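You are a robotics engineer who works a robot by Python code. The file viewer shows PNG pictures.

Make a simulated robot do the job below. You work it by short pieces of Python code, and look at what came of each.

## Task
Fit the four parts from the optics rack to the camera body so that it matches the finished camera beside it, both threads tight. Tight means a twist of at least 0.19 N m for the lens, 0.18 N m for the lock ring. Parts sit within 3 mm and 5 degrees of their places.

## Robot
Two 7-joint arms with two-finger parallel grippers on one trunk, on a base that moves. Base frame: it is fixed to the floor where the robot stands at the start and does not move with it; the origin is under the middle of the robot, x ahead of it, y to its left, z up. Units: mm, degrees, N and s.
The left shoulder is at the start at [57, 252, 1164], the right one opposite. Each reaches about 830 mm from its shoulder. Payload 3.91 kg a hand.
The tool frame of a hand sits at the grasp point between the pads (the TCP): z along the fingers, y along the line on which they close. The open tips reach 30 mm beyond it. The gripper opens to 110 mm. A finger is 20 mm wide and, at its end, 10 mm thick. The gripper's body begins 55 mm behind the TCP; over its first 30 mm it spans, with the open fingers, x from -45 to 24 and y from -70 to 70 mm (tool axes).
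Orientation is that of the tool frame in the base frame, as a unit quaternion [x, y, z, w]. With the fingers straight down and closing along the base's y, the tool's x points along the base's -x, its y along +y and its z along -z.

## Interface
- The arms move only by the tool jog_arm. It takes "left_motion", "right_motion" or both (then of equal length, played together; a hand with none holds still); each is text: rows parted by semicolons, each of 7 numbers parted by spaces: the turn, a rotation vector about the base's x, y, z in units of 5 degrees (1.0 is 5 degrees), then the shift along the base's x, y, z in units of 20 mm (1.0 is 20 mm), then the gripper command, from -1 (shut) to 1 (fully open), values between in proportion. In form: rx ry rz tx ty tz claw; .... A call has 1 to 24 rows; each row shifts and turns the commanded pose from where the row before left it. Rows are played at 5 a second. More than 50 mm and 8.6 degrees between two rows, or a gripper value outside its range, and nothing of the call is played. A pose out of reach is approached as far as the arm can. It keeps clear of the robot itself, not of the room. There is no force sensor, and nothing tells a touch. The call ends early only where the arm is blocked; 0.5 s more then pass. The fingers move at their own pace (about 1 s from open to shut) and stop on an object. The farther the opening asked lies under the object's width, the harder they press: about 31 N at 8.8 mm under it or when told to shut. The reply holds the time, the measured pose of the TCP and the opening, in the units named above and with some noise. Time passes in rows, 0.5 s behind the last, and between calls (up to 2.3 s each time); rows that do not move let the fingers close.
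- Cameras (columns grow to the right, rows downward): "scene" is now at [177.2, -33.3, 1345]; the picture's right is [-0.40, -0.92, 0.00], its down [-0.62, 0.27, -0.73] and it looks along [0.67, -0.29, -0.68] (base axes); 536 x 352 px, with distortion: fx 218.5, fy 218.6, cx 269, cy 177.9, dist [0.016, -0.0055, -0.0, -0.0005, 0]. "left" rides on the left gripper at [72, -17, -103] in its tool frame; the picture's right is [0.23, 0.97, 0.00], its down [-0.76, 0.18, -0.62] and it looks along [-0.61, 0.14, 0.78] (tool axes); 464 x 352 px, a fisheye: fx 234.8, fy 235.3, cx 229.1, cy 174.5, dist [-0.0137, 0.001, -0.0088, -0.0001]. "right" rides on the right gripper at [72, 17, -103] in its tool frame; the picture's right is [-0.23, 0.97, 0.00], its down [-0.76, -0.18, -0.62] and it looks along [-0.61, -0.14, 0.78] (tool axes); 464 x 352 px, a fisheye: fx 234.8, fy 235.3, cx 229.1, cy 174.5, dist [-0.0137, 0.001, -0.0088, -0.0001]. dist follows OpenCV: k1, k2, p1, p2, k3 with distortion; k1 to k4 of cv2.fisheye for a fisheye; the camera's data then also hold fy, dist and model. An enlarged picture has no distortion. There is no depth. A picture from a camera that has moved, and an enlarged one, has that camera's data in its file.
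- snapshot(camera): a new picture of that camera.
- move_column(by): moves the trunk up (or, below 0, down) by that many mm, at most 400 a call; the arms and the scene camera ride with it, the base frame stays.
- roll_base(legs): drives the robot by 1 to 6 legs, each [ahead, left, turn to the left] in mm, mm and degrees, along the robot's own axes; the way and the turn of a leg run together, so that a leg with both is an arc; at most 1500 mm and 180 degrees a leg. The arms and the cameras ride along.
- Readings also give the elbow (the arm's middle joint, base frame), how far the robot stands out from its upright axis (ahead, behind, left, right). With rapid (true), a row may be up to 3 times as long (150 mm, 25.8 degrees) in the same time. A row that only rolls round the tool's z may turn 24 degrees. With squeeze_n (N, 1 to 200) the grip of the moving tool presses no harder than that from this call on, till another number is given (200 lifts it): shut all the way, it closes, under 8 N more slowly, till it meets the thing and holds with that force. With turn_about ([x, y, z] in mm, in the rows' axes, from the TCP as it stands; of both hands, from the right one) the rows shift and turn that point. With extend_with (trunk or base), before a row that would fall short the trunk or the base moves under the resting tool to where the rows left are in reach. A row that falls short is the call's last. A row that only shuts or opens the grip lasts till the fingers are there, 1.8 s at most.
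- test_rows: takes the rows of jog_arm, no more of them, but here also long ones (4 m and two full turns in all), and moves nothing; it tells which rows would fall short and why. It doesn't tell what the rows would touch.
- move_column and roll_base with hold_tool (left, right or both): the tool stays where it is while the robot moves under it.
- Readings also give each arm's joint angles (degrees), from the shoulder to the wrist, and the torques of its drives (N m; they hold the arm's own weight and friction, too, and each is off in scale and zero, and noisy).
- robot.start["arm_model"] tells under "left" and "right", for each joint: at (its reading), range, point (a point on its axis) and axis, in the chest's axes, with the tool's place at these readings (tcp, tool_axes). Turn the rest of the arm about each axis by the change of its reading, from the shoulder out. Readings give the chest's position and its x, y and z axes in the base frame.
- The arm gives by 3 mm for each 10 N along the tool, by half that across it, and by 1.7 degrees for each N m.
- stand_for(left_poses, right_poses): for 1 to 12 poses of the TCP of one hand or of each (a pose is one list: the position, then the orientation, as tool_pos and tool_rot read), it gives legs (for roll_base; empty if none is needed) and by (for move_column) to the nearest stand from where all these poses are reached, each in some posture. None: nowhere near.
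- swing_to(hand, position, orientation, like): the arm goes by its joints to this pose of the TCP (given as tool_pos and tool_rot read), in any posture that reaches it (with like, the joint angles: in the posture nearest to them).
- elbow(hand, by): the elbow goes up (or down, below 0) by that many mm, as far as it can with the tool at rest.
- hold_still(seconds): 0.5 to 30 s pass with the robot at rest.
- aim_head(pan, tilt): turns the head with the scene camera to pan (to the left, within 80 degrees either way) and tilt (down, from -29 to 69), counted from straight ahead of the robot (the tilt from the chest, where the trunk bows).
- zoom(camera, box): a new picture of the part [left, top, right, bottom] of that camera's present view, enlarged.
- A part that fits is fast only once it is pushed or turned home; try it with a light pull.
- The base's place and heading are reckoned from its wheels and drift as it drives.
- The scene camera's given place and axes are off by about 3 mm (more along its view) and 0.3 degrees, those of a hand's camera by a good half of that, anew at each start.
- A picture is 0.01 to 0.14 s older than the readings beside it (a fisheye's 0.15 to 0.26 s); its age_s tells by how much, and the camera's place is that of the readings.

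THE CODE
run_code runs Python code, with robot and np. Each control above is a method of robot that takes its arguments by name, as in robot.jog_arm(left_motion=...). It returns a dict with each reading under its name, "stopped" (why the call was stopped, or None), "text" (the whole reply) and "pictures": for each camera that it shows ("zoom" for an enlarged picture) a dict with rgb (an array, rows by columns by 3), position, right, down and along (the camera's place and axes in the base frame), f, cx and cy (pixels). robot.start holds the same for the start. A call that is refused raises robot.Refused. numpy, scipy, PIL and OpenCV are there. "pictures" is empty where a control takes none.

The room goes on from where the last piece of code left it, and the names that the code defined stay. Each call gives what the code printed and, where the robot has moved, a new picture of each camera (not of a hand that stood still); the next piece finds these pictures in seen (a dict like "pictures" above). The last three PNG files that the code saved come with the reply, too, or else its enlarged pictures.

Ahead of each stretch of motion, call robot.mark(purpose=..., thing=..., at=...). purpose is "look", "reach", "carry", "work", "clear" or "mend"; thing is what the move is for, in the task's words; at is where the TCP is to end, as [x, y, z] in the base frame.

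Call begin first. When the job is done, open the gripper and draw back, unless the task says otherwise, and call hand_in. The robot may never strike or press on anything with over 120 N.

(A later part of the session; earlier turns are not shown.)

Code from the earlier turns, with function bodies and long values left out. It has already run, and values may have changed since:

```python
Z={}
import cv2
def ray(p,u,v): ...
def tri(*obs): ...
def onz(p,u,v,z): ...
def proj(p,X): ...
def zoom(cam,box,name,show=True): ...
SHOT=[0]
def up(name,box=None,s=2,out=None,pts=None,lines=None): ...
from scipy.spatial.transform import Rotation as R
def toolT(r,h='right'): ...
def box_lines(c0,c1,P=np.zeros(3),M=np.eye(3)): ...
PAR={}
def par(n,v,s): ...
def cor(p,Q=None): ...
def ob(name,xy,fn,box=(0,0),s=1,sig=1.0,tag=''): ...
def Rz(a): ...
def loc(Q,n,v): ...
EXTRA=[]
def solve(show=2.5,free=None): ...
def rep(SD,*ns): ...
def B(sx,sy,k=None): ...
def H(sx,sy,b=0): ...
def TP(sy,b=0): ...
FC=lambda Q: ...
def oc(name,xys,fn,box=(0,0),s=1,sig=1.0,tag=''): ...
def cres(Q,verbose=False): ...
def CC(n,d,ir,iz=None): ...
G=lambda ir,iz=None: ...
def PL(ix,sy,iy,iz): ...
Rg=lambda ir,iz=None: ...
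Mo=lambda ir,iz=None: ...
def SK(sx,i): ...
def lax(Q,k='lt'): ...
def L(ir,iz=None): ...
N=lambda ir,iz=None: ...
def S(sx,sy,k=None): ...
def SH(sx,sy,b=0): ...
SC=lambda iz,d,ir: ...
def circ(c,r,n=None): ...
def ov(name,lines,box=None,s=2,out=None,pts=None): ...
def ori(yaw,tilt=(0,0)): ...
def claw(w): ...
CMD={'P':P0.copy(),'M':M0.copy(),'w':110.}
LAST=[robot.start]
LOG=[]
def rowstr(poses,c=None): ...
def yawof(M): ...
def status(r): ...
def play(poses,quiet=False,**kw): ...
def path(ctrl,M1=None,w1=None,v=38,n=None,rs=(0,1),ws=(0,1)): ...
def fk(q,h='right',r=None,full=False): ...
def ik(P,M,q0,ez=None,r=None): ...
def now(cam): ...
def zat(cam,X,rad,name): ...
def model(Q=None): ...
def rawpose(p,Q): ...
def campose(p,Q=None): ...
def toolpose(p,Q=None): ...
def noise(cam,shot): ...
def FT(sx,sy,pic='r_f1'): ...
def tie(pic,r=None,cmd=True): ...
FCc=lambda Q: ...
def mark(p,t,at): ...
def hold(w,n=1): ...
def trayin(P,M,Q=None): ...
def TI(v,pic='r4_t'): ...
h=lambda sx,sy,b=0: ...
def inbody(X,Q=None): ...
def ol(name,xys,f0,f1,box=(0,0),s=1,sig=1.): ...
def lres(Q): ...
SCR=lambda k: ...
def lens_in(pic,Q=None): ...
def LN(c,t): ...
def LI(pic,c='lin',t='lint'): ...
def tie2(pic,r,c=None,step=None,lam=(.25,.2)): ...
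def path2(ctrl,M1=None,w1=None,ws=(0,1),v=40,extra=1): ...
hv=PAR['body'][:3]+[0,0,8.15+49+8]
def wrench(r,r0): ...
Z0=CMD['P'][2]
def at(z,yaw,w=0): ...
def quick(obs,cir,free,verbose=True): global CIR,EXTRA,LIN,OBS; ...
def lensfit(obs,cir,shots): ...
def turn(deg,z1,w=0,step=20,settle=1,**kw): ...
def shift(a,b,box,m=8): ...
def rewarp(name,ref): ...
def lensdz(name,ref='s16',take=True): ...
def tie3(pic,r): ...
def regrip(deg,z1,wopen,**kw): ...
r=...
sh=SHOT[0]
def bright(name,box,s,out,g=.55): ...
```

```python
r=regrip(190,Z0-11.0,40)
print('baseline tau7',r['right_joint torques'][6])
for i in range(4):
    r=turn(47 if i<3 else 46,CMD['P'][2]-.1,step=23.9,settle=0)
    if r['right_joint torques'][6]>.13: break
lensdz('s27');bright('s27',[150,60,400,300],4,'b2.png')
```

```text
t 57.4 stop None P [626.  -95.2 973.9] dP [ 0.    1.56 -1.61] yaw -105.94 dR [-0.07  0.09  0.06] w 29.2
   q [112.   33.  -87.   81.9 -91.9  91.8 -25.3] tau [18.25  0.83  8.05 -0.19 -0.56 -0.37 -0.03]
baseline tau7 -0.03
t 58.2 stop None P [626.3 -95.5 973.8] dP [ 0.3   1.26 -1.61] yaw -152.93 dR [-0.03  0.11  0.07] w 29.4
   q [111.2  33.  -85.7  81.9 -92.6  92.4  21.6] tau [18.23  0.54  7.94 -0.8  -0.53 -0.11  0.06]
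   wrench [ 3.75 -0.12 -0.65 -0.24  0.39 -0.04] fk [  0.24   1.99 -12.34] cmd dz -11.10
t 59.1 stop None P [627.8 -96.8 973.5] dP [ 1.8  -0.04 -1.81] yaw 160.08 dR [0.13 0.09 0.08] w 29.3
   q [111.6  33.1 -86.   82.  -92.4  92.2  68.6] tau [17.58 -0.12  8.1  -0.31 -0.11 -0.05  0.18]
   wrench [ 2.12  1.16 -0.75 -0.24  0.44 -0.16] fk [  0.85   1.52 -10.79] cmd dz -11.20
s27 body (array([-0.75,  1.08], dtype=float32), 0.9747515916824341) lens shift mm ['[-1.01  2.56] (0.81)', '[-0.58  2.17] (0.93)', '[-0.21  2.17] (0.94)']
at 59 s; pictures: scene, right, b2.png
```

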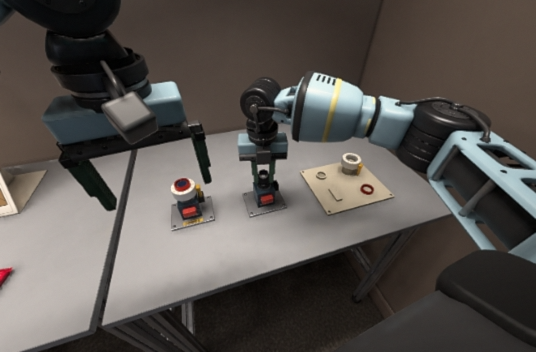

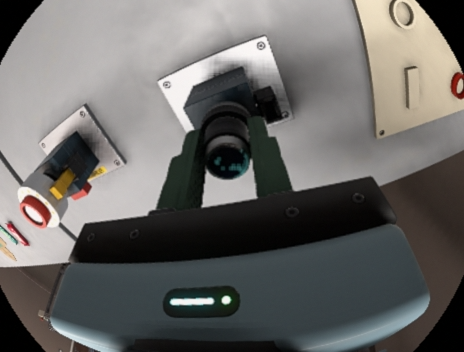

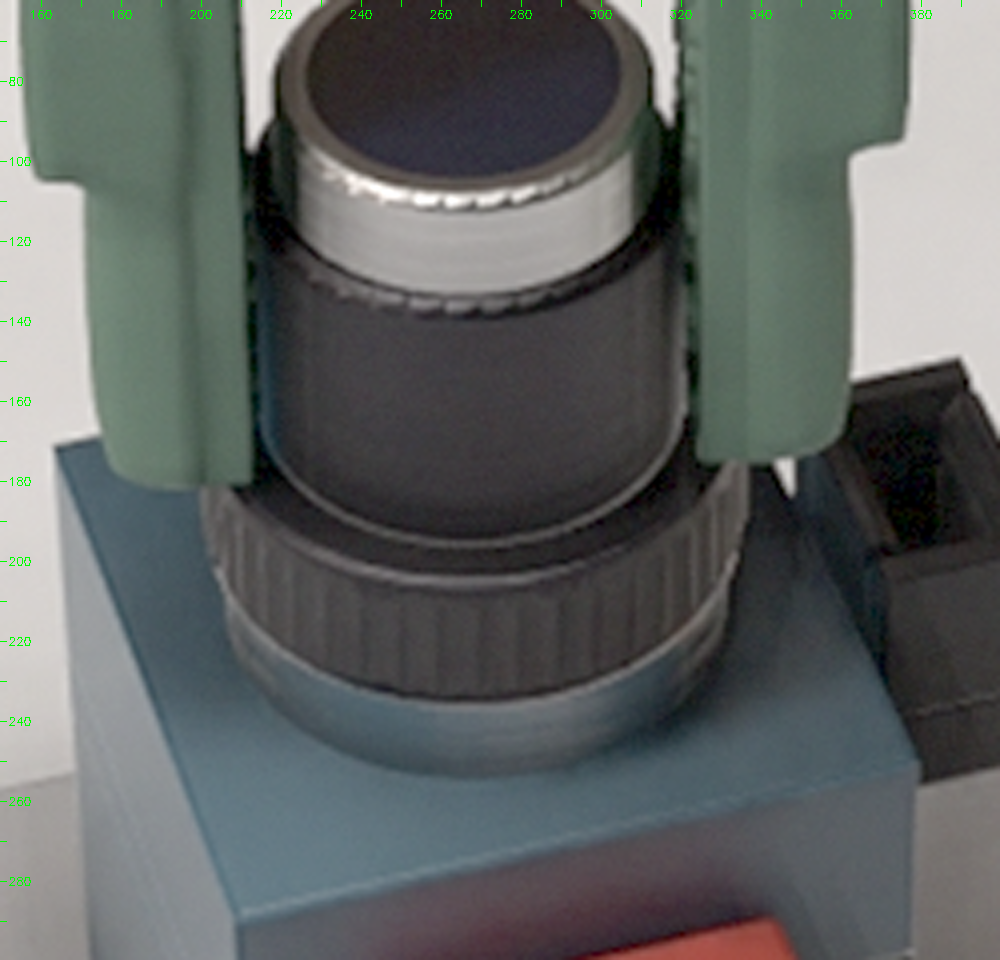

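```python
def ridges(name,pic):
    # brightness around the knurled ring's front, by angle
    p=cor(pic);c=PAR['body'][:3]+[0,0,14];an=np.radians(np.arange(125,195,.25))
    prof=0
    for dz in (-3,-1.5,0,1.5,3):
        uv=proj(p,c+np.stack([19*np.cos(an),19*np.sin(an),dz+0*an],1)).astype(np.float32)
        prof=prof+cv2.remap(Z[pic]['rgb'].astype(np.float32).mean(2),uv[None,:,0],uv[None,:,1],cv2.INTER_CUBIC)[0]
    prof=prof-cv2.GaussianBlur(prof[None],(0,0),20)[0]
    best=max(((abs((prof*np.exp(1j*k*an)).sum()),k) for k in range(24,60)))
    k=name or best[1];return best[1],np.degrees(np.angle((prof*np.exp(1j*k*an)).sum()))/k
k0,ph=ridges(None,'s27');print(k0,ph)
for i in range(3):
    r=turn(4,CMD['P'][2],settle=1,**({'squeeze_n':25} if i==0 else {}))
    zat('scene',hv-[0,0,50],50,'tmp');print('   ridge phase',ridges(k0,'tmp'))
    if r['right_joint torques'][6]>.33: break
```

```text
43 3.9020116774865388
t 59.6 stop None P [627.8 -96.9 973.5] dP [ 1.8  -0.14 -1.81] yaw 156.35 dR [0.14 0.09 0.35] w 28.6
   q [111.5  33.1 -85.9  82.  -92.4  92.3  72.2] tau [17.38  0.14  8.25 -0.21 -0.01  0.01  0.23]
   wrench [ 0.79  0.6  -0.61 -0.1   0.3  -0.21] fk [  0.39   1.61 -11.12] cmd dz -11.20
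   ridge phase (44, np.float64(0.5761640005651002))
t 60.0 stop None P [627.7 -97.  973.5] dP [ 1.7  -0.24 -1.81] yaw 152.57 dR [0.14 0.08 0.57] w 28.6
   q [111.5  33.1 -85.8  82.  -92.5  92.3  76. ] tau [17.2   0.57  7.89  0.29 -0.02  0.    0.3 ]
   wrench [-3.1  -0.48 -1.31  0.1  -0.45 -0.28] fk [  0.82   1.64 -10.55] cmd dz -11.20
   ridge phase (43, np.float64(-3.1476654646625417))
t 60.6 stop None P [627.6 -97.  973.5] dP [ 1.6  -0.24 -1.81] yaw 148.31 dR [ 0.08 -0.14  0.31] w 28.8
   q [111.4  33.1 -85.7  82.  -92.6  92.4  80.3] tau [17.49  0.16  8.03 -0.11 -0.14  0.03  0.3 ]
   wrench [ 0.03  0.64 -0.81 -0.21  0.07 -0.28] fk [  0.73   1.41 -10.86] cmd dz -11.20
   ridge phase (43, np.float64(3.9371488821734957))
at 61 s; pictures: scene, right, 188_zoom.png, 191_zoom.png, 194_zoom.png
```

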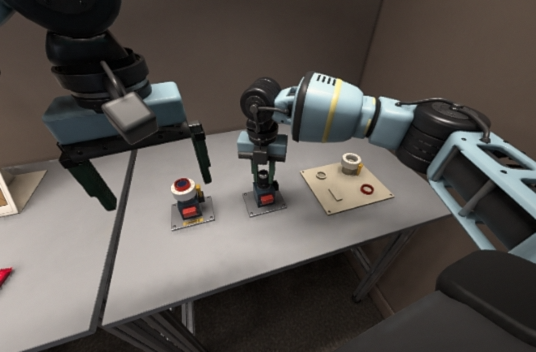

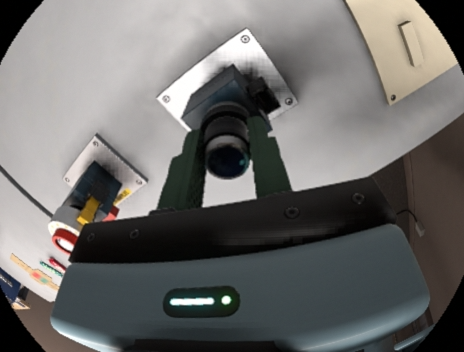

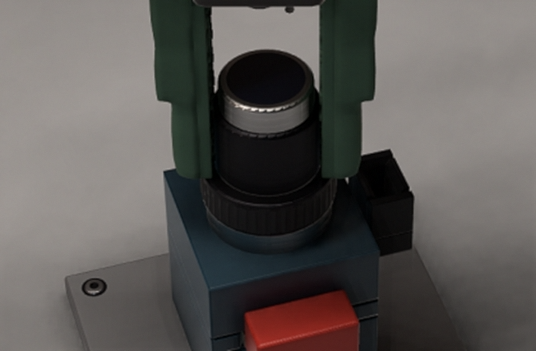

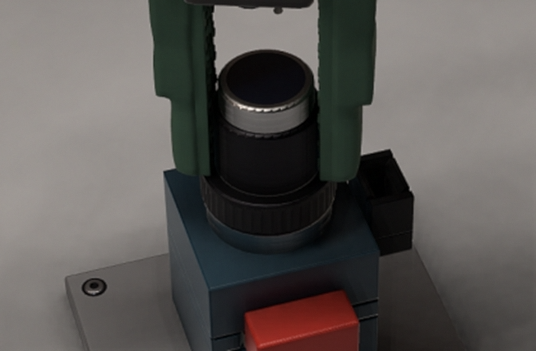

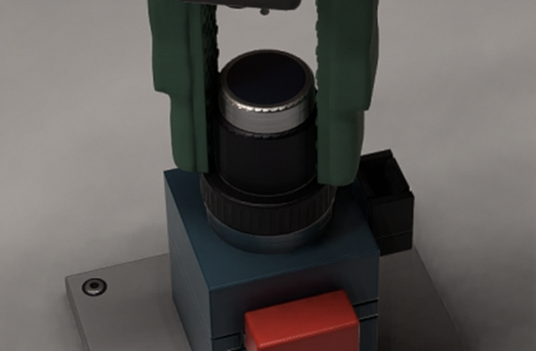

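```python
r=turn(4,CMD['P'][2],settle=1,squeeze_n=200)
zat('scene',hv-[0,0,50],50,'s31');print('   ridge phase',ridges(k0,'s31'))
sh=SHOT[0];noise('scene',sh);print(sh);up('s31')
zat('scene',PAR['light'][:3]-[0,0,20],55,'s31_g');ov('s31_g',model()['light']);up('s31_g')
```

```text
t 61.1 stop None P [627.6 -97.  973.5] dP [ 1.6  -0.24 -1.81] yaw 144.72 dR [0.   0.   0.72] w 28.7
   q [111.3  33.1 -85.6  82.  -92.7  92.5  84. ] tau [17.28  0.69  7.66  0.01  0.02 -0.03  0.34]
   wrench [-2.01 -0.49 -1.54  0.14 -0.23 -0.32] fk [  0.59   1.18 -11.19] cmd dz -11.20
   ridge phase (44, np.float64(0.6883197095739626))
37
at 61 s; pictures: scene, right, up_s31.png, ov_s31_g.png, up_s31_g.png
```

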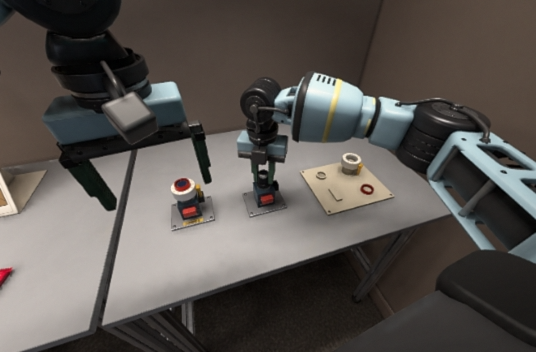

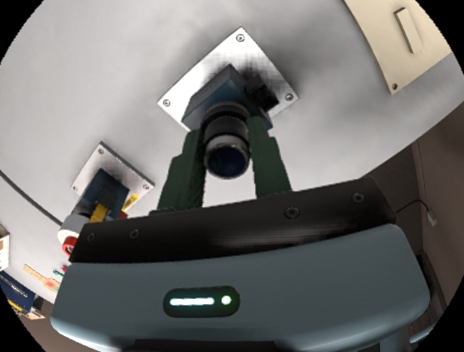

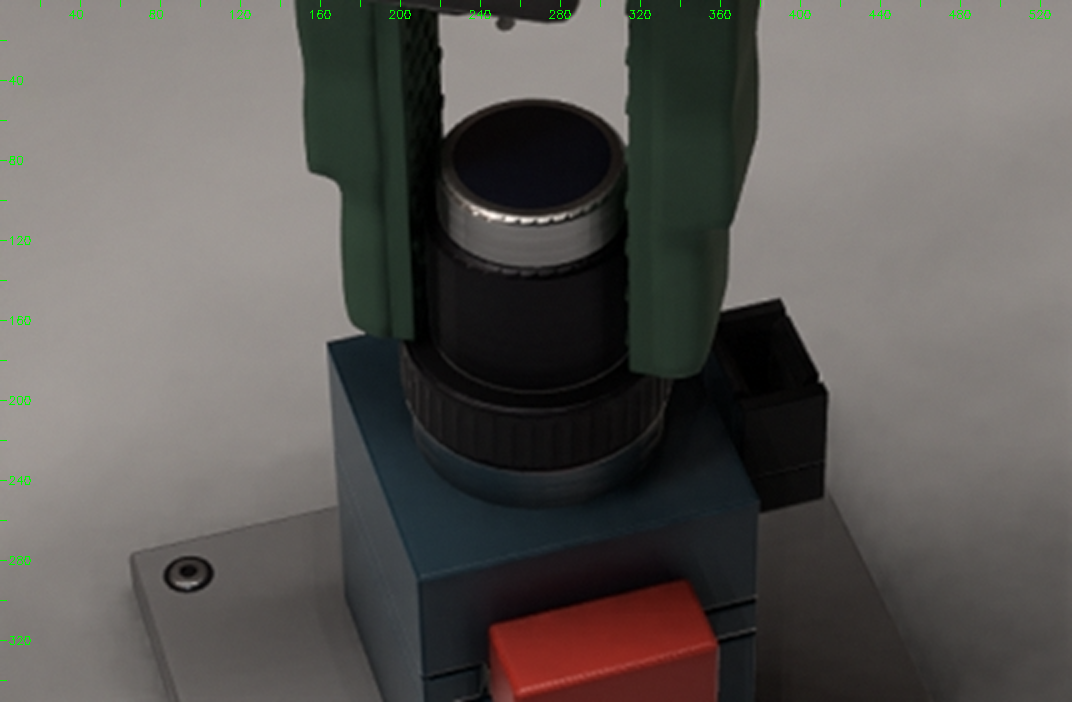

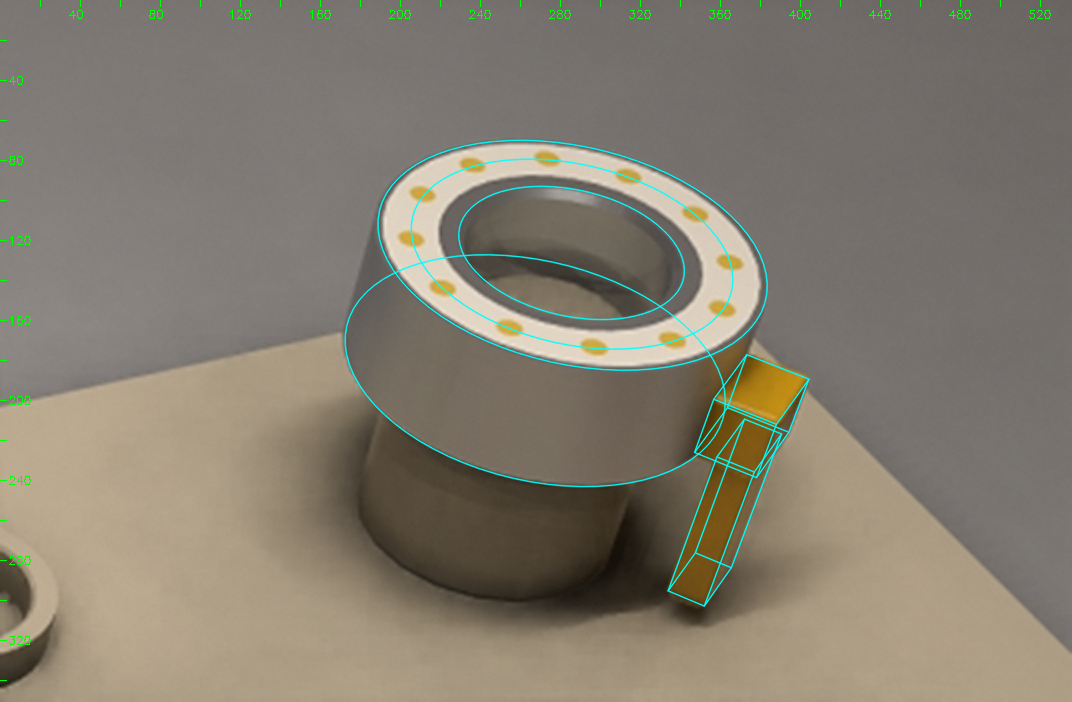

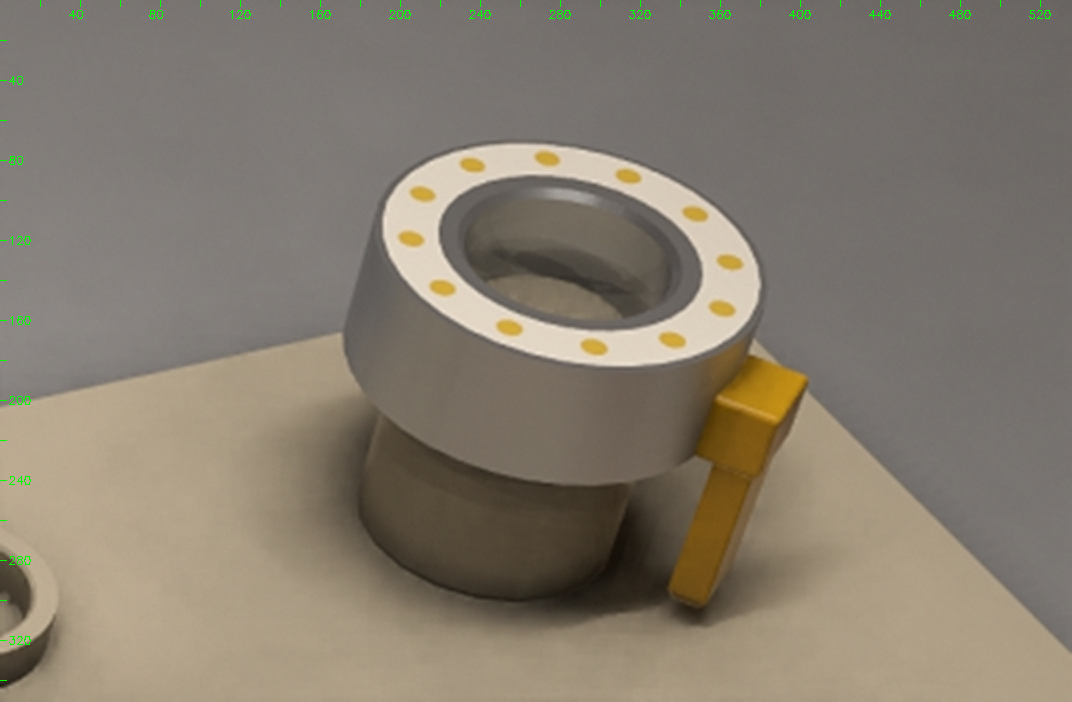

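```python
oc('s31_g',[(547,158),(628,176),(695,213),(730,262),(722,308),(672,339),(594,346),(509,327),(442,287),(411,238),(422,193),(472,164)],G(0),s=2,sig=.7)
for xy,f in [((327,343),B(1,1)),((421,579),B(-1,1)),((758,503),B(-1,-1)),((188,573),SCR('bodyBL'))]: ob('s31',xy,f,s=2,tag='body')
SD=solve();rep(SD,'light','body')
gg=PAR['light'][:3]+[0,0,10.5];yg=PAR['light'][3]+180;preg=gg+[0,0,32]
c0=CMD['P'].copy();sv=dict(CMD)
CMD['w']=44
first=[(c0+[0,0,d],CMD['M'],w) for d,w in ((10,52),(26,60))]
CMD.update(P=first[-1][0],w=60)
ps=first+path2([c0+[0,0,70],preg+[0,50,70],preg],ori(yg),76,ws=(0,.4),extra=0)
CMD.update(sv)
q=np.array(LAST[0]['right_joint angles'])
for p,m,w in ps: q,e,_=ik(p,m,q,1155);print(p,round(yawof(m)),round(w),q[6].round())
print(robot.test_rows(right_motion=rowstr(ps))['text'])
```

```text
rms 0.5318429502994902
  big r2_t tray [172.75 380.75] [-1.17 -4.06]
light [ 628.97 -399.34  921.16 -151.47] +- [0.45 0.49 0.59 0.51]
body [625.68 -97.08 921.34  -5.88] +- [0.29 0.24 0.55 0.09]
[626.   -96.76 985.31] 144 52 85.0
[ 626.    -96.76 1001.31] 144 60 85.0
[ 626.07 -102.75 1011.98] 140 62 88.0
[ 626.24 -117.15 1019.16] 132 64 95.0
[ 626.45 -136.04 1023.67] 123 66 101.0
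[ 626.7  -158.21 1026.28] 115 69 107.0
[ 626.98 -182.9  1027.23] 107 72 112.0
[ 627.27 -209.39 1026.62] 99 75 117.0
[ 627.57 -236.91 1024.5 ] 90 76 122.0
[ 627.86 -264.66 1020.9 ] 82 76 126.0
[ 628.13 -291.8  1015.86] 74 76 131.0
[ 628.38 -317.5  1009.43] 66 76 135.0
[ 628.6  -340.98 1001.72] 57 76 140.0
[ 628.77 -361.47  992.88] 49 76 144.0
[ 628.89 -378.31  983.19] 41 76 150.0
[ 628.95 -390.98  973.16] 33 76 156.0
[ 628.97 -399.34  963.66] 29 76 159.0
every row is in reach
at 61 s; pictures: scene
```

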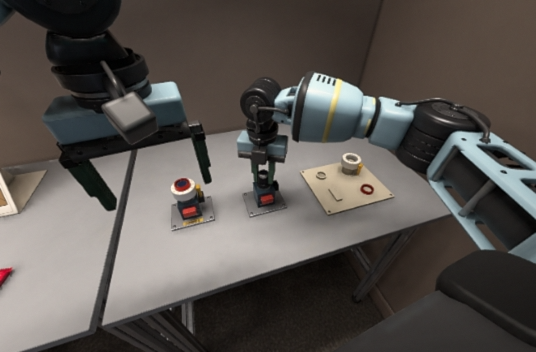

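```python
def still():
    r=robot.hold_still(seconds=.5);LAST[0]=r;SHOT[0]+=1;LOG.append((dict(CMD),r));status(r)
    for c in ('right','scene','left'): noise(c,SHOT[0])
    return r
mark('clear','lens',c0)
r=play(hold(44),quiet=True);print(r['right_gripper_width'])
if r['right_gripper_width']>40:
    mark('reach','ring light',gg)
    r=play(ps);r=still()
    zat('right',PAR['light'][:3]+[-8,-4,-12],48,'r40');tie2('r40',r,dict(CMD));ov('r40',model()['light']);up('r40')
    zat('scene',PAR['body'][:3]+[0,0,10],55,'s40');up('s40')
```

```text
43.9
t 65.4 stop None P [ 627.3 -400.1  963. ] dP [-1.67 -0.76 -0.66] yaw 28.71 dR [ 0.03 -0.11  0.18] w 75.7
   q [108.7  55.2 -82.7  62.4 -93.9  91.1 158.2] tau [15.57  1.6   6.86  0.55 -0.12 -0.07 -0.06]
t 65.9 stop None P [ 627.2 -400.   963.2] dP [-1.77 -0.66 -0.46] yaw 28.96 dR [ 0.14 -0.08  0.43] w 75.7
   q [108.7  55.2 -82.7  62.5 -93.9  91.1 158.1] tau [16.08  1.23  6.9   0.33 -0.01  0.06 -0.06]
at 66 s; pictures: scene, right, ov_r40.png, up_r40.png, up_s40.png
```

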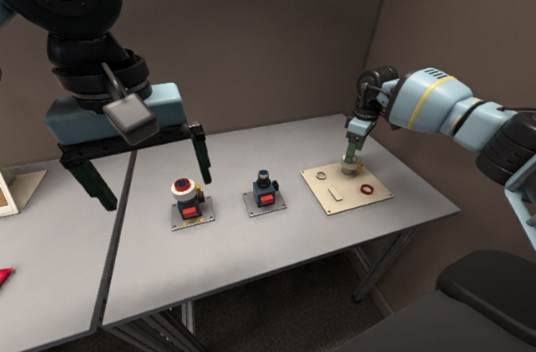

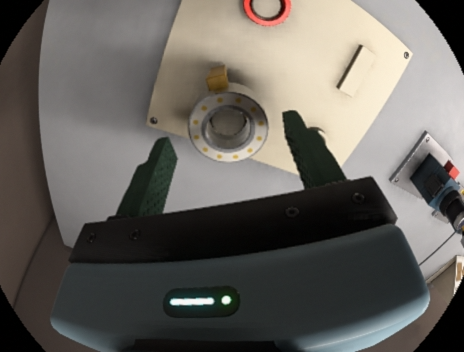

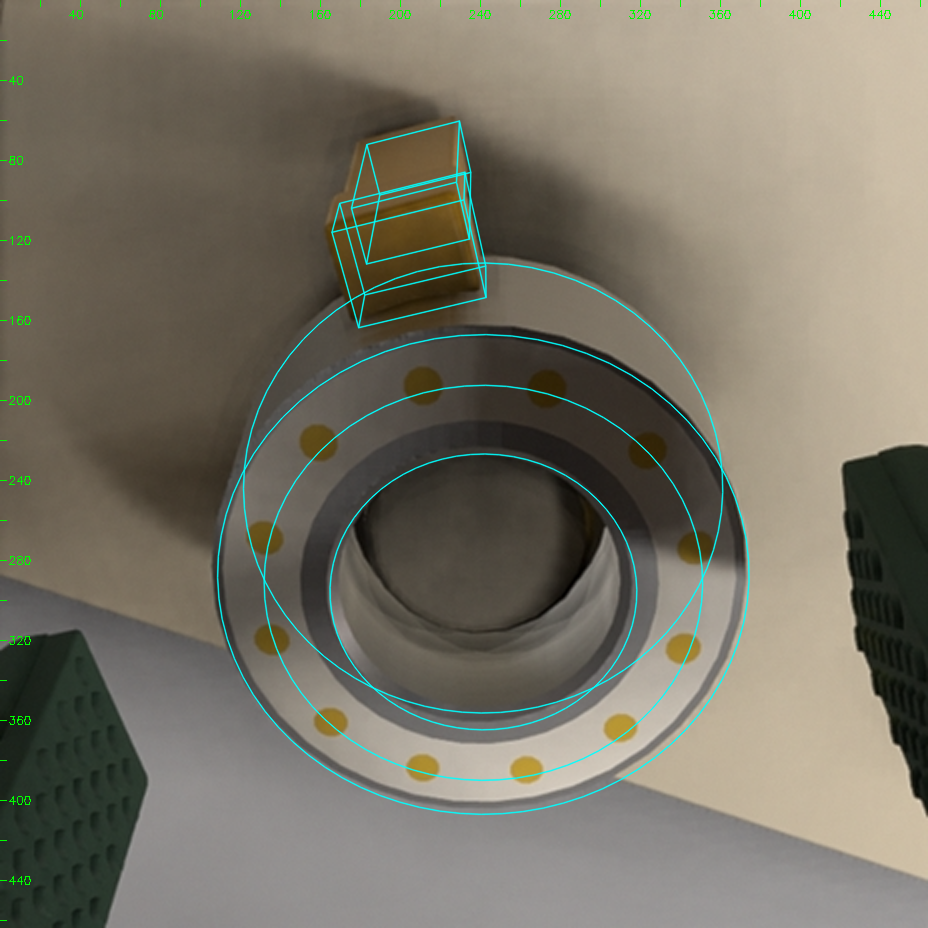

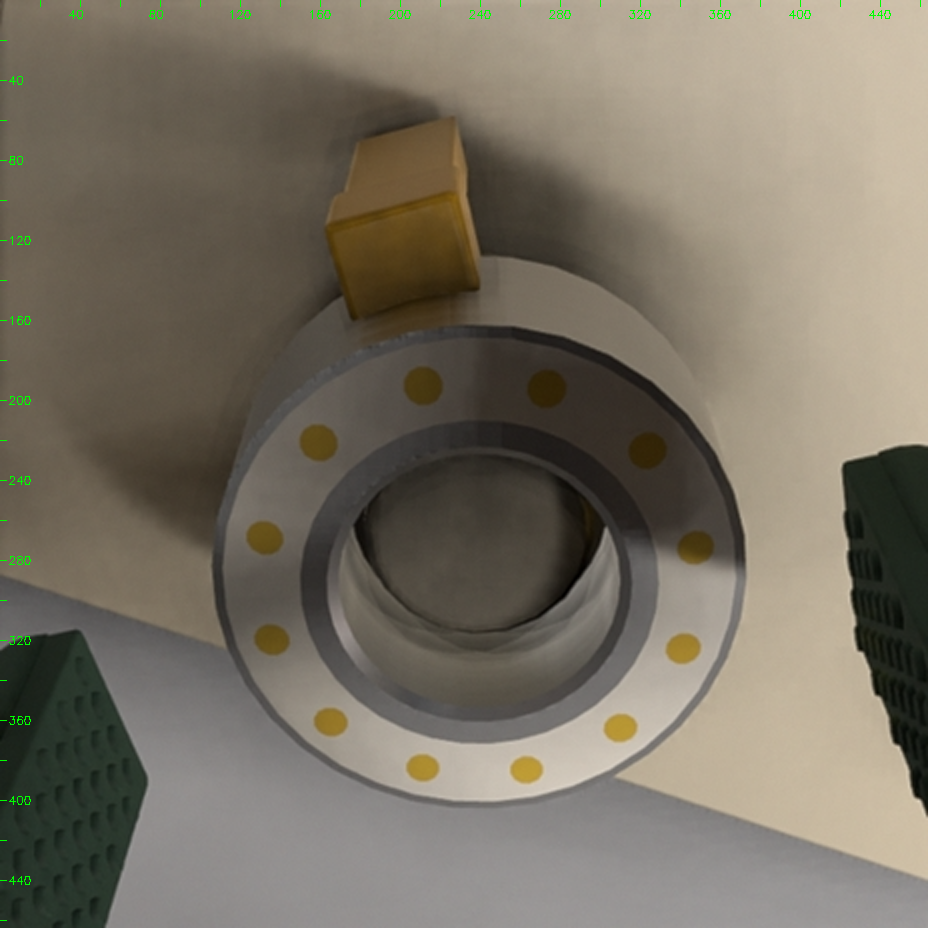

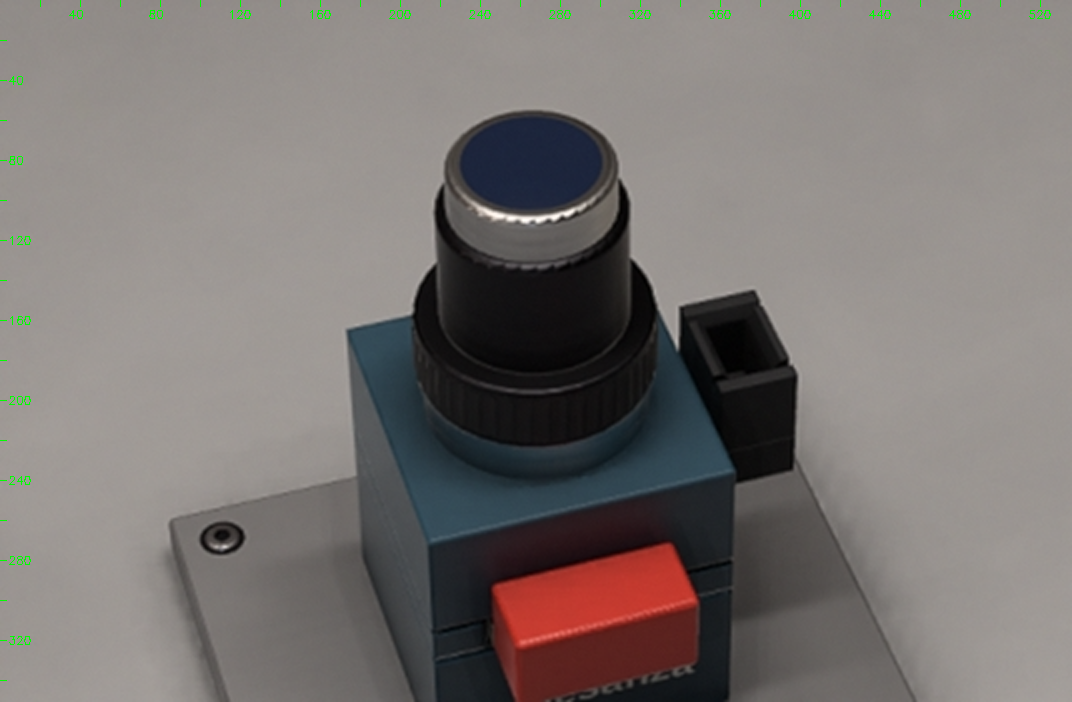

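```python
LED=lambda k,n='light':(lambda Q:loc(Q,n,Q['gd'][0]*np.array([np.cos(np.radians(30*k)),np.sin(np.radians(30*k)),0])))
for k,xy in enumerate([(423,385),(546,388),(647,451),(695,547),(683,648),(620,727),(526,769),(423,767),(330,721),(271,639),(264,537),(318,442)]): ob('r40',xy,LED(-k),s=2,sig=.7,tag='led')
oc('r40',[(212,570),(746,570),(485,325),(480,807)],G(1),s=2);oc('r40',[(490,255),(620,293)],G(1,2),s=2);oc('r40',[(327,580),(632,580),(480,447),(480,720)],G(3),s=2)
for xy,f in [((325,227),PL(0,1,1,2)),((457,192),PL(0,-1,1,2)),((357,141),PL(4,1,6,7)),((454,116),PL(4,-1,6,7))]: ob('r40',xy,f,s=2,sig=1.5,tag='plug')
par('lf',PAR['body'][:3]+[0,0,50.4],[.3,.3,2]);par('lft',[0,0],.2);Lf=LN('lf','lft')
for xy,f in [((346,330),B(1,1)),((431,544),B(-1,1)),((735,473),B(-1,-1)),((222,537),SCR('bodyBL'))]: ob('s40',xy,f,s=2,tag='body')
oc('s40',[(460,162),(603,162),(531,115),(531,209)],Lf(0),s=2,sig=.7);oc('s40',[(533,447),(450,424),(620,420)],Lf(3,6),s=2);oc('s40',[(533,372)],Lf(2,5),s=2);oc('s40',[(533,262)],Lf(1,4),s=2)
SD=solve();rep(SD,'light','body','gd','pd','c_right');print('lens top',PAR['lf']-PAR['body'][:3])
P,M=toolpose('r40');gi=M.T@(PAR['light'][:3]-P);print('light top in tool',gi,'yaw',yawof(M),PAR['light'][3]+180,'tool-cmd',P-CMD['P'])
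```

```text
rms 0.5221071583137302
  big r2_t tray [172.75 380.75] [-1.17 -4.06]
light [ 628.9  -398.92  921.43 -150.91] +- [0.36 0.35 0.53 0.14]
body [625.57 -97.05 921.41  -5.85] +- [0.27 0.2  0.53 0.09]
gd [23.66 28.74 22.59 16.51 15.07  0.  ] +- [ 0.04  0.09  0.2   0.1   0.2  30.  ]
pd [37.51  6.78 10.99 21.44 36.74 30.97  5.82 48.74] +- [0.13 0.13 0.21 0.38 0.18 0.26 0.17 0.28]
c_right [ 1.3  -0.03 -4.51 -0.03 -0.05  0.14] +- [0.23 0.35 0.46 0.06 0.06 0.06]
lens top [ 0.14  0.01 50.77]
light top in tool [-1.31  0.61 41.63] yaw 28.868644623612877 29.088112103352245 tool-cmd [-1.01 -0.83 -0.6 ]
at 66 s; pictures: none, as the robot has not moved
```

```python
c0=CMD['P'].copy();Mg=ori(yawof(CMD['M'])+.2)
gg=c0+CMD['M']@(gi-[0,0,10.5])
mark('reach','ring light',gg)
ps=path([c0+CMD['M']@[gi[0],gi[1],10],gg],Mg,66,n=4,ws=(.3,.9));ps+=[(gg,Mg,66),(gg,Mg,0)]
r=play(ps)
if 54<r['right_gripper_width']<59:
    hg=PAR['body'][:3]+[0,0,50.8+6+22.6+10.5]
    mark('carry','ring light',PAR['body'][:3]+[0,0,43+10.5])
    r=play([(gg+[0,0,d],Mg,0) for d in (3,9,17,25)])
    if 54<r['right_gripper_width']<59:
        c0=CMD['P'].copy()
        ps=path2([c0+[0,5,70],hg+[0,-60,30],hg],ori(PAR['body'][3]+90-.2),extra=0)
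        for p,m,w in ps: print(p,'bottom',p[2]-33.1,'plug',p[2]-59.2)
        r=play(ps);r=still()
        zat('right',hg+[-2,-18,-45],55,'r45');tie2('r45',r,dict(CMD));up('r45')
        zat('scene',hg+[0,-10,-55],62,'s45');up('s45')
        zat('left',hg+[0,-10,-55],62,'l45');up('l45')
```

```text
t 68.0 stop None P [ 629.5 -397.2  930.7] dP [-0.33  0.98 -1.83] yaw 28.82 dR [0.11 0.03 0.09] w 57.1
   q [106.9  54.4 -85.7  61.4 -92.8  86.7 158. ] tau [15.72  1.5   6.71  0.27  0.    0.06 -0.02]
t 69.2 stop None P [ 630.8 -399.   957.8] dP [ 0.97 -0.82  0.27] yaw 28.82 dR [ 0.14 -0.08  0.09] w 57.1
   q [109.3  54.8 -85.   61.9 -92.8  89.7 158.2] tau [16.12  0.61  7.06  0.12 -0.06  0.1   0.  ]
[ 629.74 -392.    974.38] bottom 941.2849831194876 plug 915.1849831194876
[ 629.44 -374.02  990.84] bottom 957.7373152997664 plug 931.6373152997663
[ 628.99 -347.   1003.97] bottom 970.8719055489831 plug 944.7719055489831
[ 628.44 -314.04 1013.82] bottom 980.7167384661607 plug 954.6167384661607
[ 627.85 -277.51 1020.67] bottom 987.569215519965 plug 961.469215519965
[ 627.25 -239.61 1024.75] bottom 991.6488182700006 plug 965.5488182700005
[ 626.7  -202.47 1026.25] bottom 993.1467325718601 plug 967.04673257186
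[ 626.22 -168.06 1025.37] bottom 992.2690360370938 plug 966.1690360370937
[ 625.86 -138.12 1022.36] bottom 989.2594133318448 plug 963.1594133318448
[ 625.64 -114.09 1017.52] bottom 984.4225491862054 plug 958.3225491862054
[ 625.57  -97.05 1011.31] bottom 978.2115357916864 plug 952.1115357916864
t 71.9 stop None P [ 626.6  -96.1 1008.4] dP [ 1.03  0.95 -2.91] yaw 83.92 dR [-0.08  0.09 -0.02] w 57.1
   q [114.4  32.7 -84.1  81.7 -90.7  96.1 144.9] tau [17.64  0.26  8.17  0.46 -0.05 -0.07 -0.01]
t 72.4 stop None P [ 626.1  -96.1 1008.3] dP [ 0.53  0.95 -3.01] yaw 83.92 dR [ 0.    0.   -0.02] w 57.1
   q [114.4  32.8 -84.   81.9 -90.7  96.1 145.1] tau [18.24  0.08  7.49 -0.28 -0.04  0.07 -0.04]
at 72 s; pictures: scene, right, up_r45.png, up_s45.png, up_l45.png
```

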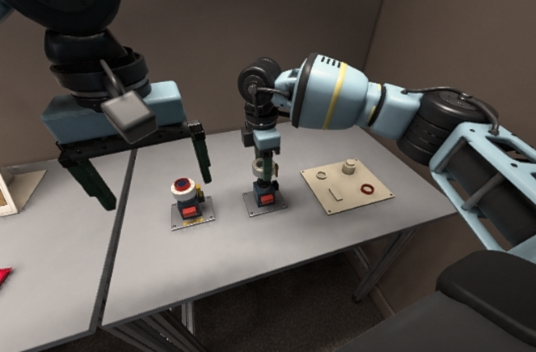

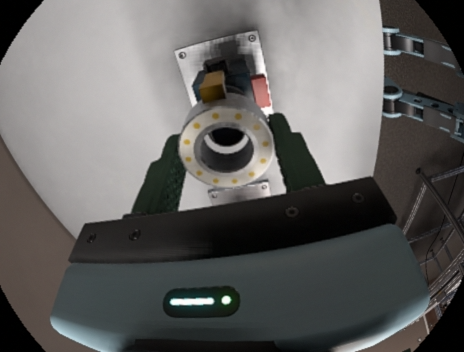

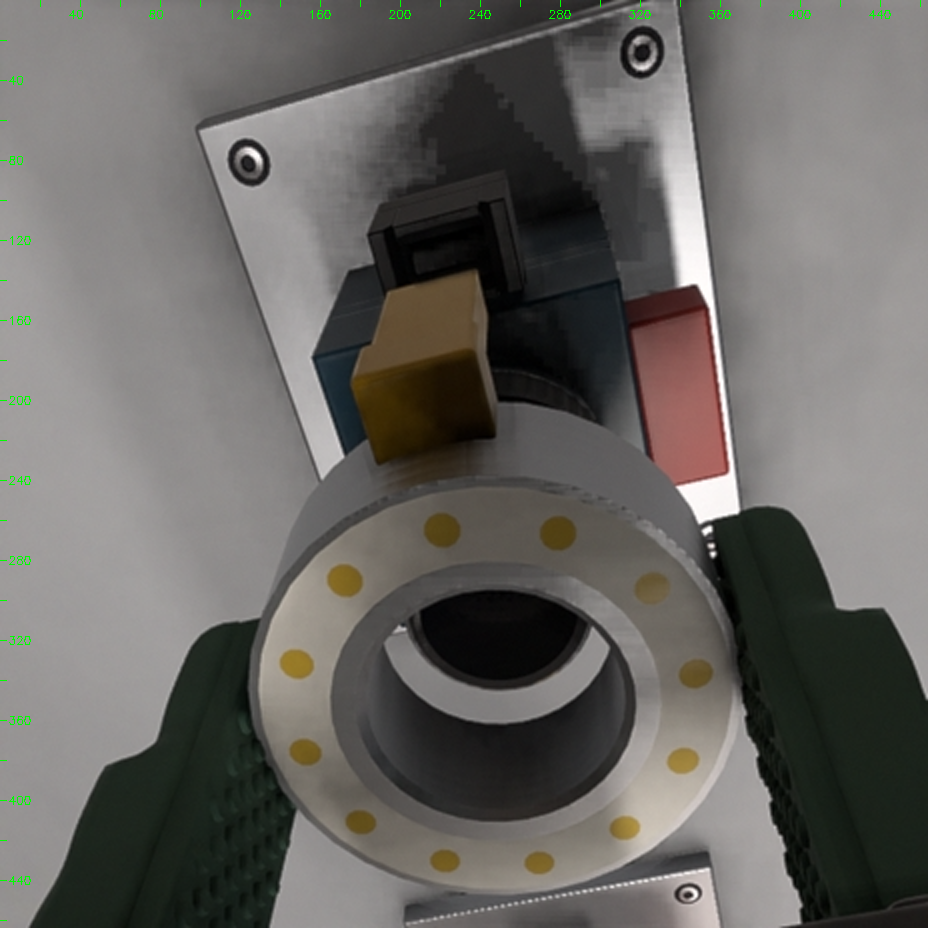

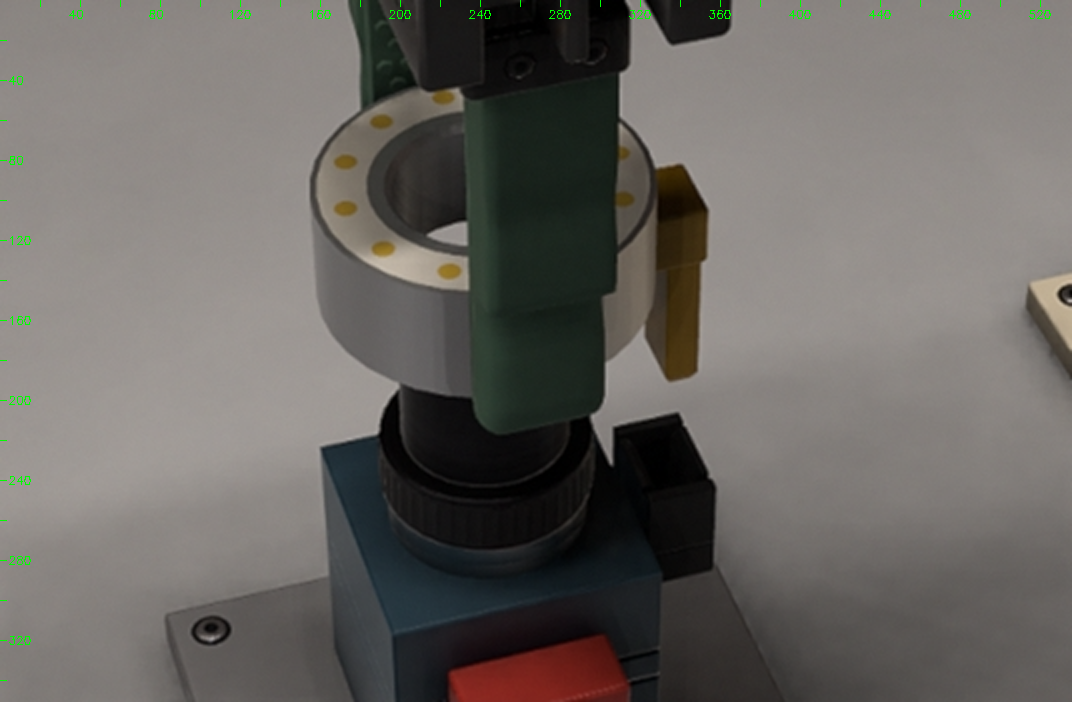

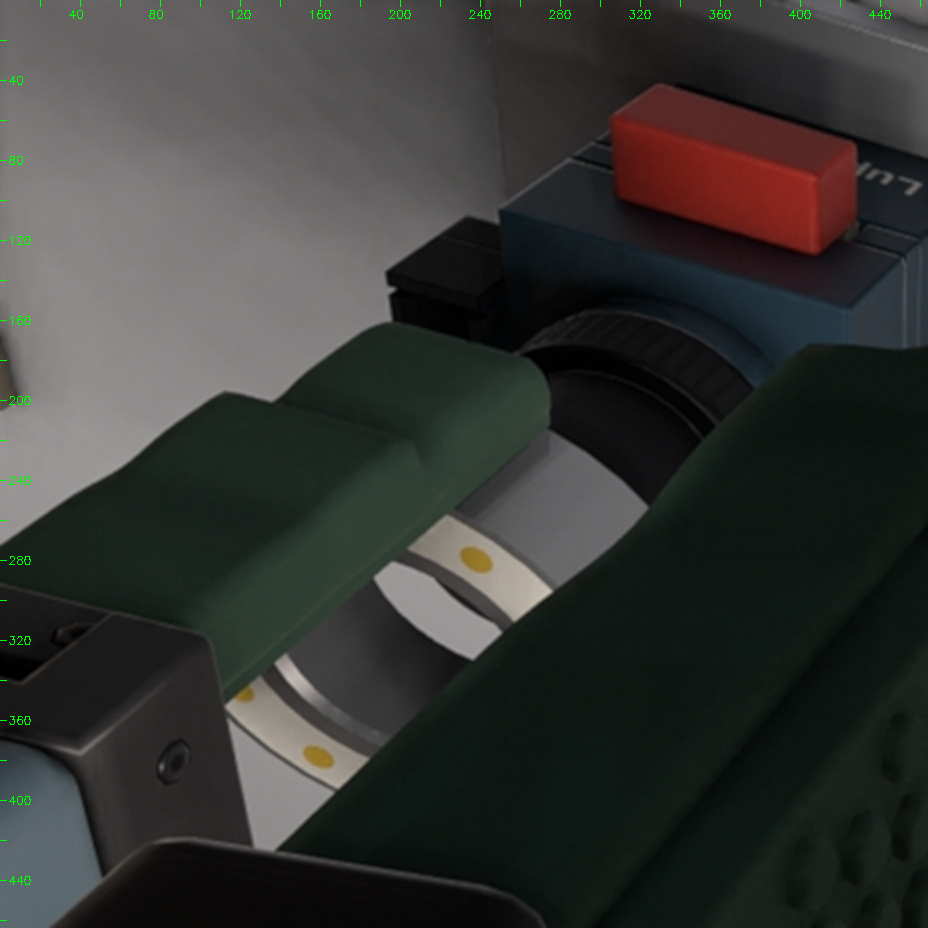

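```python
EXTRA.pop();tie2('r45',LAST[0])
par('g2',list(hg-[0,0,10.5])+[-95.9,0,0],[10,10,10,5,3,3])
def GW(v,n='g2'):
    return lambda Q:Q[n][:3]+R.from_rotvec(np.radians([Q[n][4],Q[n][5],0])).apply(Rz(Q[n][3])@np.array(v(Q),float))
led=lambda k:(lambda Q:Q['gd'][0]*np.array([np.cos(np.radians(30*k)),np.sin(np.radians(30*k)),0]))
pl=lambda ix,sy,iy,iz:(lambda Q:[Q['pd'][ix],sy*Q['pd'][iy],-Q['pd'][iz]])
for k,xy in enumerate([(442,529),(558,532),(652,587),(695,673),(682,760),(625,827),(539,862),(445,860),(360,821),(305,751),(296,663),(344,579)]): ob('r45',xy,GW(led(-k)),s=2,sig=.7,tag='led')
for xy,f in [((351,379),pl(0,1,1,2)),((474,347),pl(0,-1,1,2)),((387,291),pl(4,1,6,7)),((478,268),pl(4,-1,6,7))]: ob('r45',xy,GW(f),s=2,sig=1.5,tag='plug')
for xy,f in [((312,359),B(1,-1)),((620,279),B(-1,-1)),((248,162),SCR('bodyBR')),((642,52),SCR('bodyFR')),((367,234),SK(1,2)),((523,290),SK(-1,1))]: ob('r45',xy,f,s=2,tag='body')
for k,xy in [(-1,(624,199)),(-4,(449,271)),(-5,(383,248)),(-6,(345,208)),(-7,(345,161)),(-8,(381,121)),(-9,(443,97))]: ob('s45',xy,GW(led(k)),s=2,sig=.6,tag='led')
for xy,f in [((708,209),pl(0,-1,1,2)),((683,163),pl(0,1,1,2)),((698,376),pl(4,-1,6,7)),((668,382),pl(5,-1,6,7))]: ob('s45',xy,GW(f),s=2,sig=1.2,tag='plug')
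for xy,f in [((320,448),B(1,1)),((396,633),B(-1,1)),((661,573),B(-1,-1)),((211,629),SCR('bodyBL')),((613,427),SK(1,1)),((679,413),SK(1,2))]: ob('s45',xy,f,s=2,tag='body')
for xy,f in [((499,209),B(-1,-1)),((848,307),B(-1,1)),((385,272),SK(-1,2))]: ob('l45',xy,f,s=2,tag='body')
ob('l45',(476,559),GW(led(-4)),s=2,tag='led');ob('l45',(318,757),GW(led(-10)),s=2,tag='led')
oc('r45',[(497,689),(430,662),(570,657)],lambda Q:(Q['lf'],12.2),s=2,sig=2)
SD=solve();rep(SD,'g2','body','c_right','pd','sd')
gb=GW(lambda Q:[0,0,-Q['gd'][2]])(PAR);pt=GW(lambda Q:[(Q['pd'][4]+Q['pd'][5])/2,0,-Q['pd'][7]])(PAR)
print('light bottom',gb-PAR['body'][:3],'top',PAR['g2'][:3]-PAR['body'][:3],'plug tip in body',inbody(pt),'socket y',-(PAR['sd'][1]+PAR['sd'][2])/2,'heading err',PAR['g2'][3]-(PAR['body'][3]-90))
P,M=toolpose('r45');print('tool-cmd',P-CMD['P'],'in tool',M.T@(PAR['g2'][:3]-P))
```

```text
rms 0.5146474358504861
  big r2_t tray [172.75 380.75] [-1.17 -4.06]
g2 [625.6  -97.73 998.31 -96.03  -0.11   0.21] +- [0.26 0.22 0.52 0.13 0.19 0.2 ]
body [625.54 -97.08 921.52  -5.85] +- [0.23 0.19 0.52 0.09]
c_right [ 1.29  0.04 -4.49 -0.02 -0.05  0.15] +- [0.23 0.34 0.45 0.06 0.06 0.06]
pd [37.6   6.77 10.95 21.45 36.79 31.08  5.97 48.8 ] +- [0.11 0.11 0.18 0.37 0.16 0.23 0.15 0.25]
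sd [10.31 27.55 40.46  3.  ] +- [0.08 0.11 0.11 0.12]
light bottom [-0.03 -0.69 54.19] top [ 0.05 -0.65 76.79] plug tip in body [ -0.15 -34.69  28.07] socket y -34.00597427175564 heading err -0.17821386480764545
tool-cmd [ 0.08  0.48 -2.68] in tool [ 1.15 -0.08 10.32]
at 72 s; pictures: none, as the robot has not moved
```

```python
RF=LAST[0];G0=CMD['P']+[0,.7,0];Mg=ori(yawof(CMD['M'])+.2)
def fkd(r): return fk(r['right_joint angles'],r=r)[0]-fk(RF['right_joint angles'],r=RF)[0]
r=play([(G0-[0,0,d],Mg,0) for d in (3,8,12,15,17)])
print(wrench(r,RF),fkd(r))
zat('scene',hg+[0,-10,-55],62,'s46');up('s46')
zat('right',CMD['P']+[-2,-18,-45],55,'r46');up('r46')
```

```text
t 73.6 stop None P [626.7 -95.8 993. ] dP [ 1.13  0.55 -1.31] yaw 84.25 dR [0.  0.  0.1] w 57.1
   q [113.   32.9 -84.5  82.1 -91.7  94.7 144.6] tau [18.08  0.1   8.11 -0.34 -0.16  0.1  -0.04]
[ 0.26 -0.09  0.57 -0.06 -0.02 -0.  ] [  0.14   0.14 -15.44]
at 74 s; pictures: scene, right, up_s46.png, up_r46.png
```

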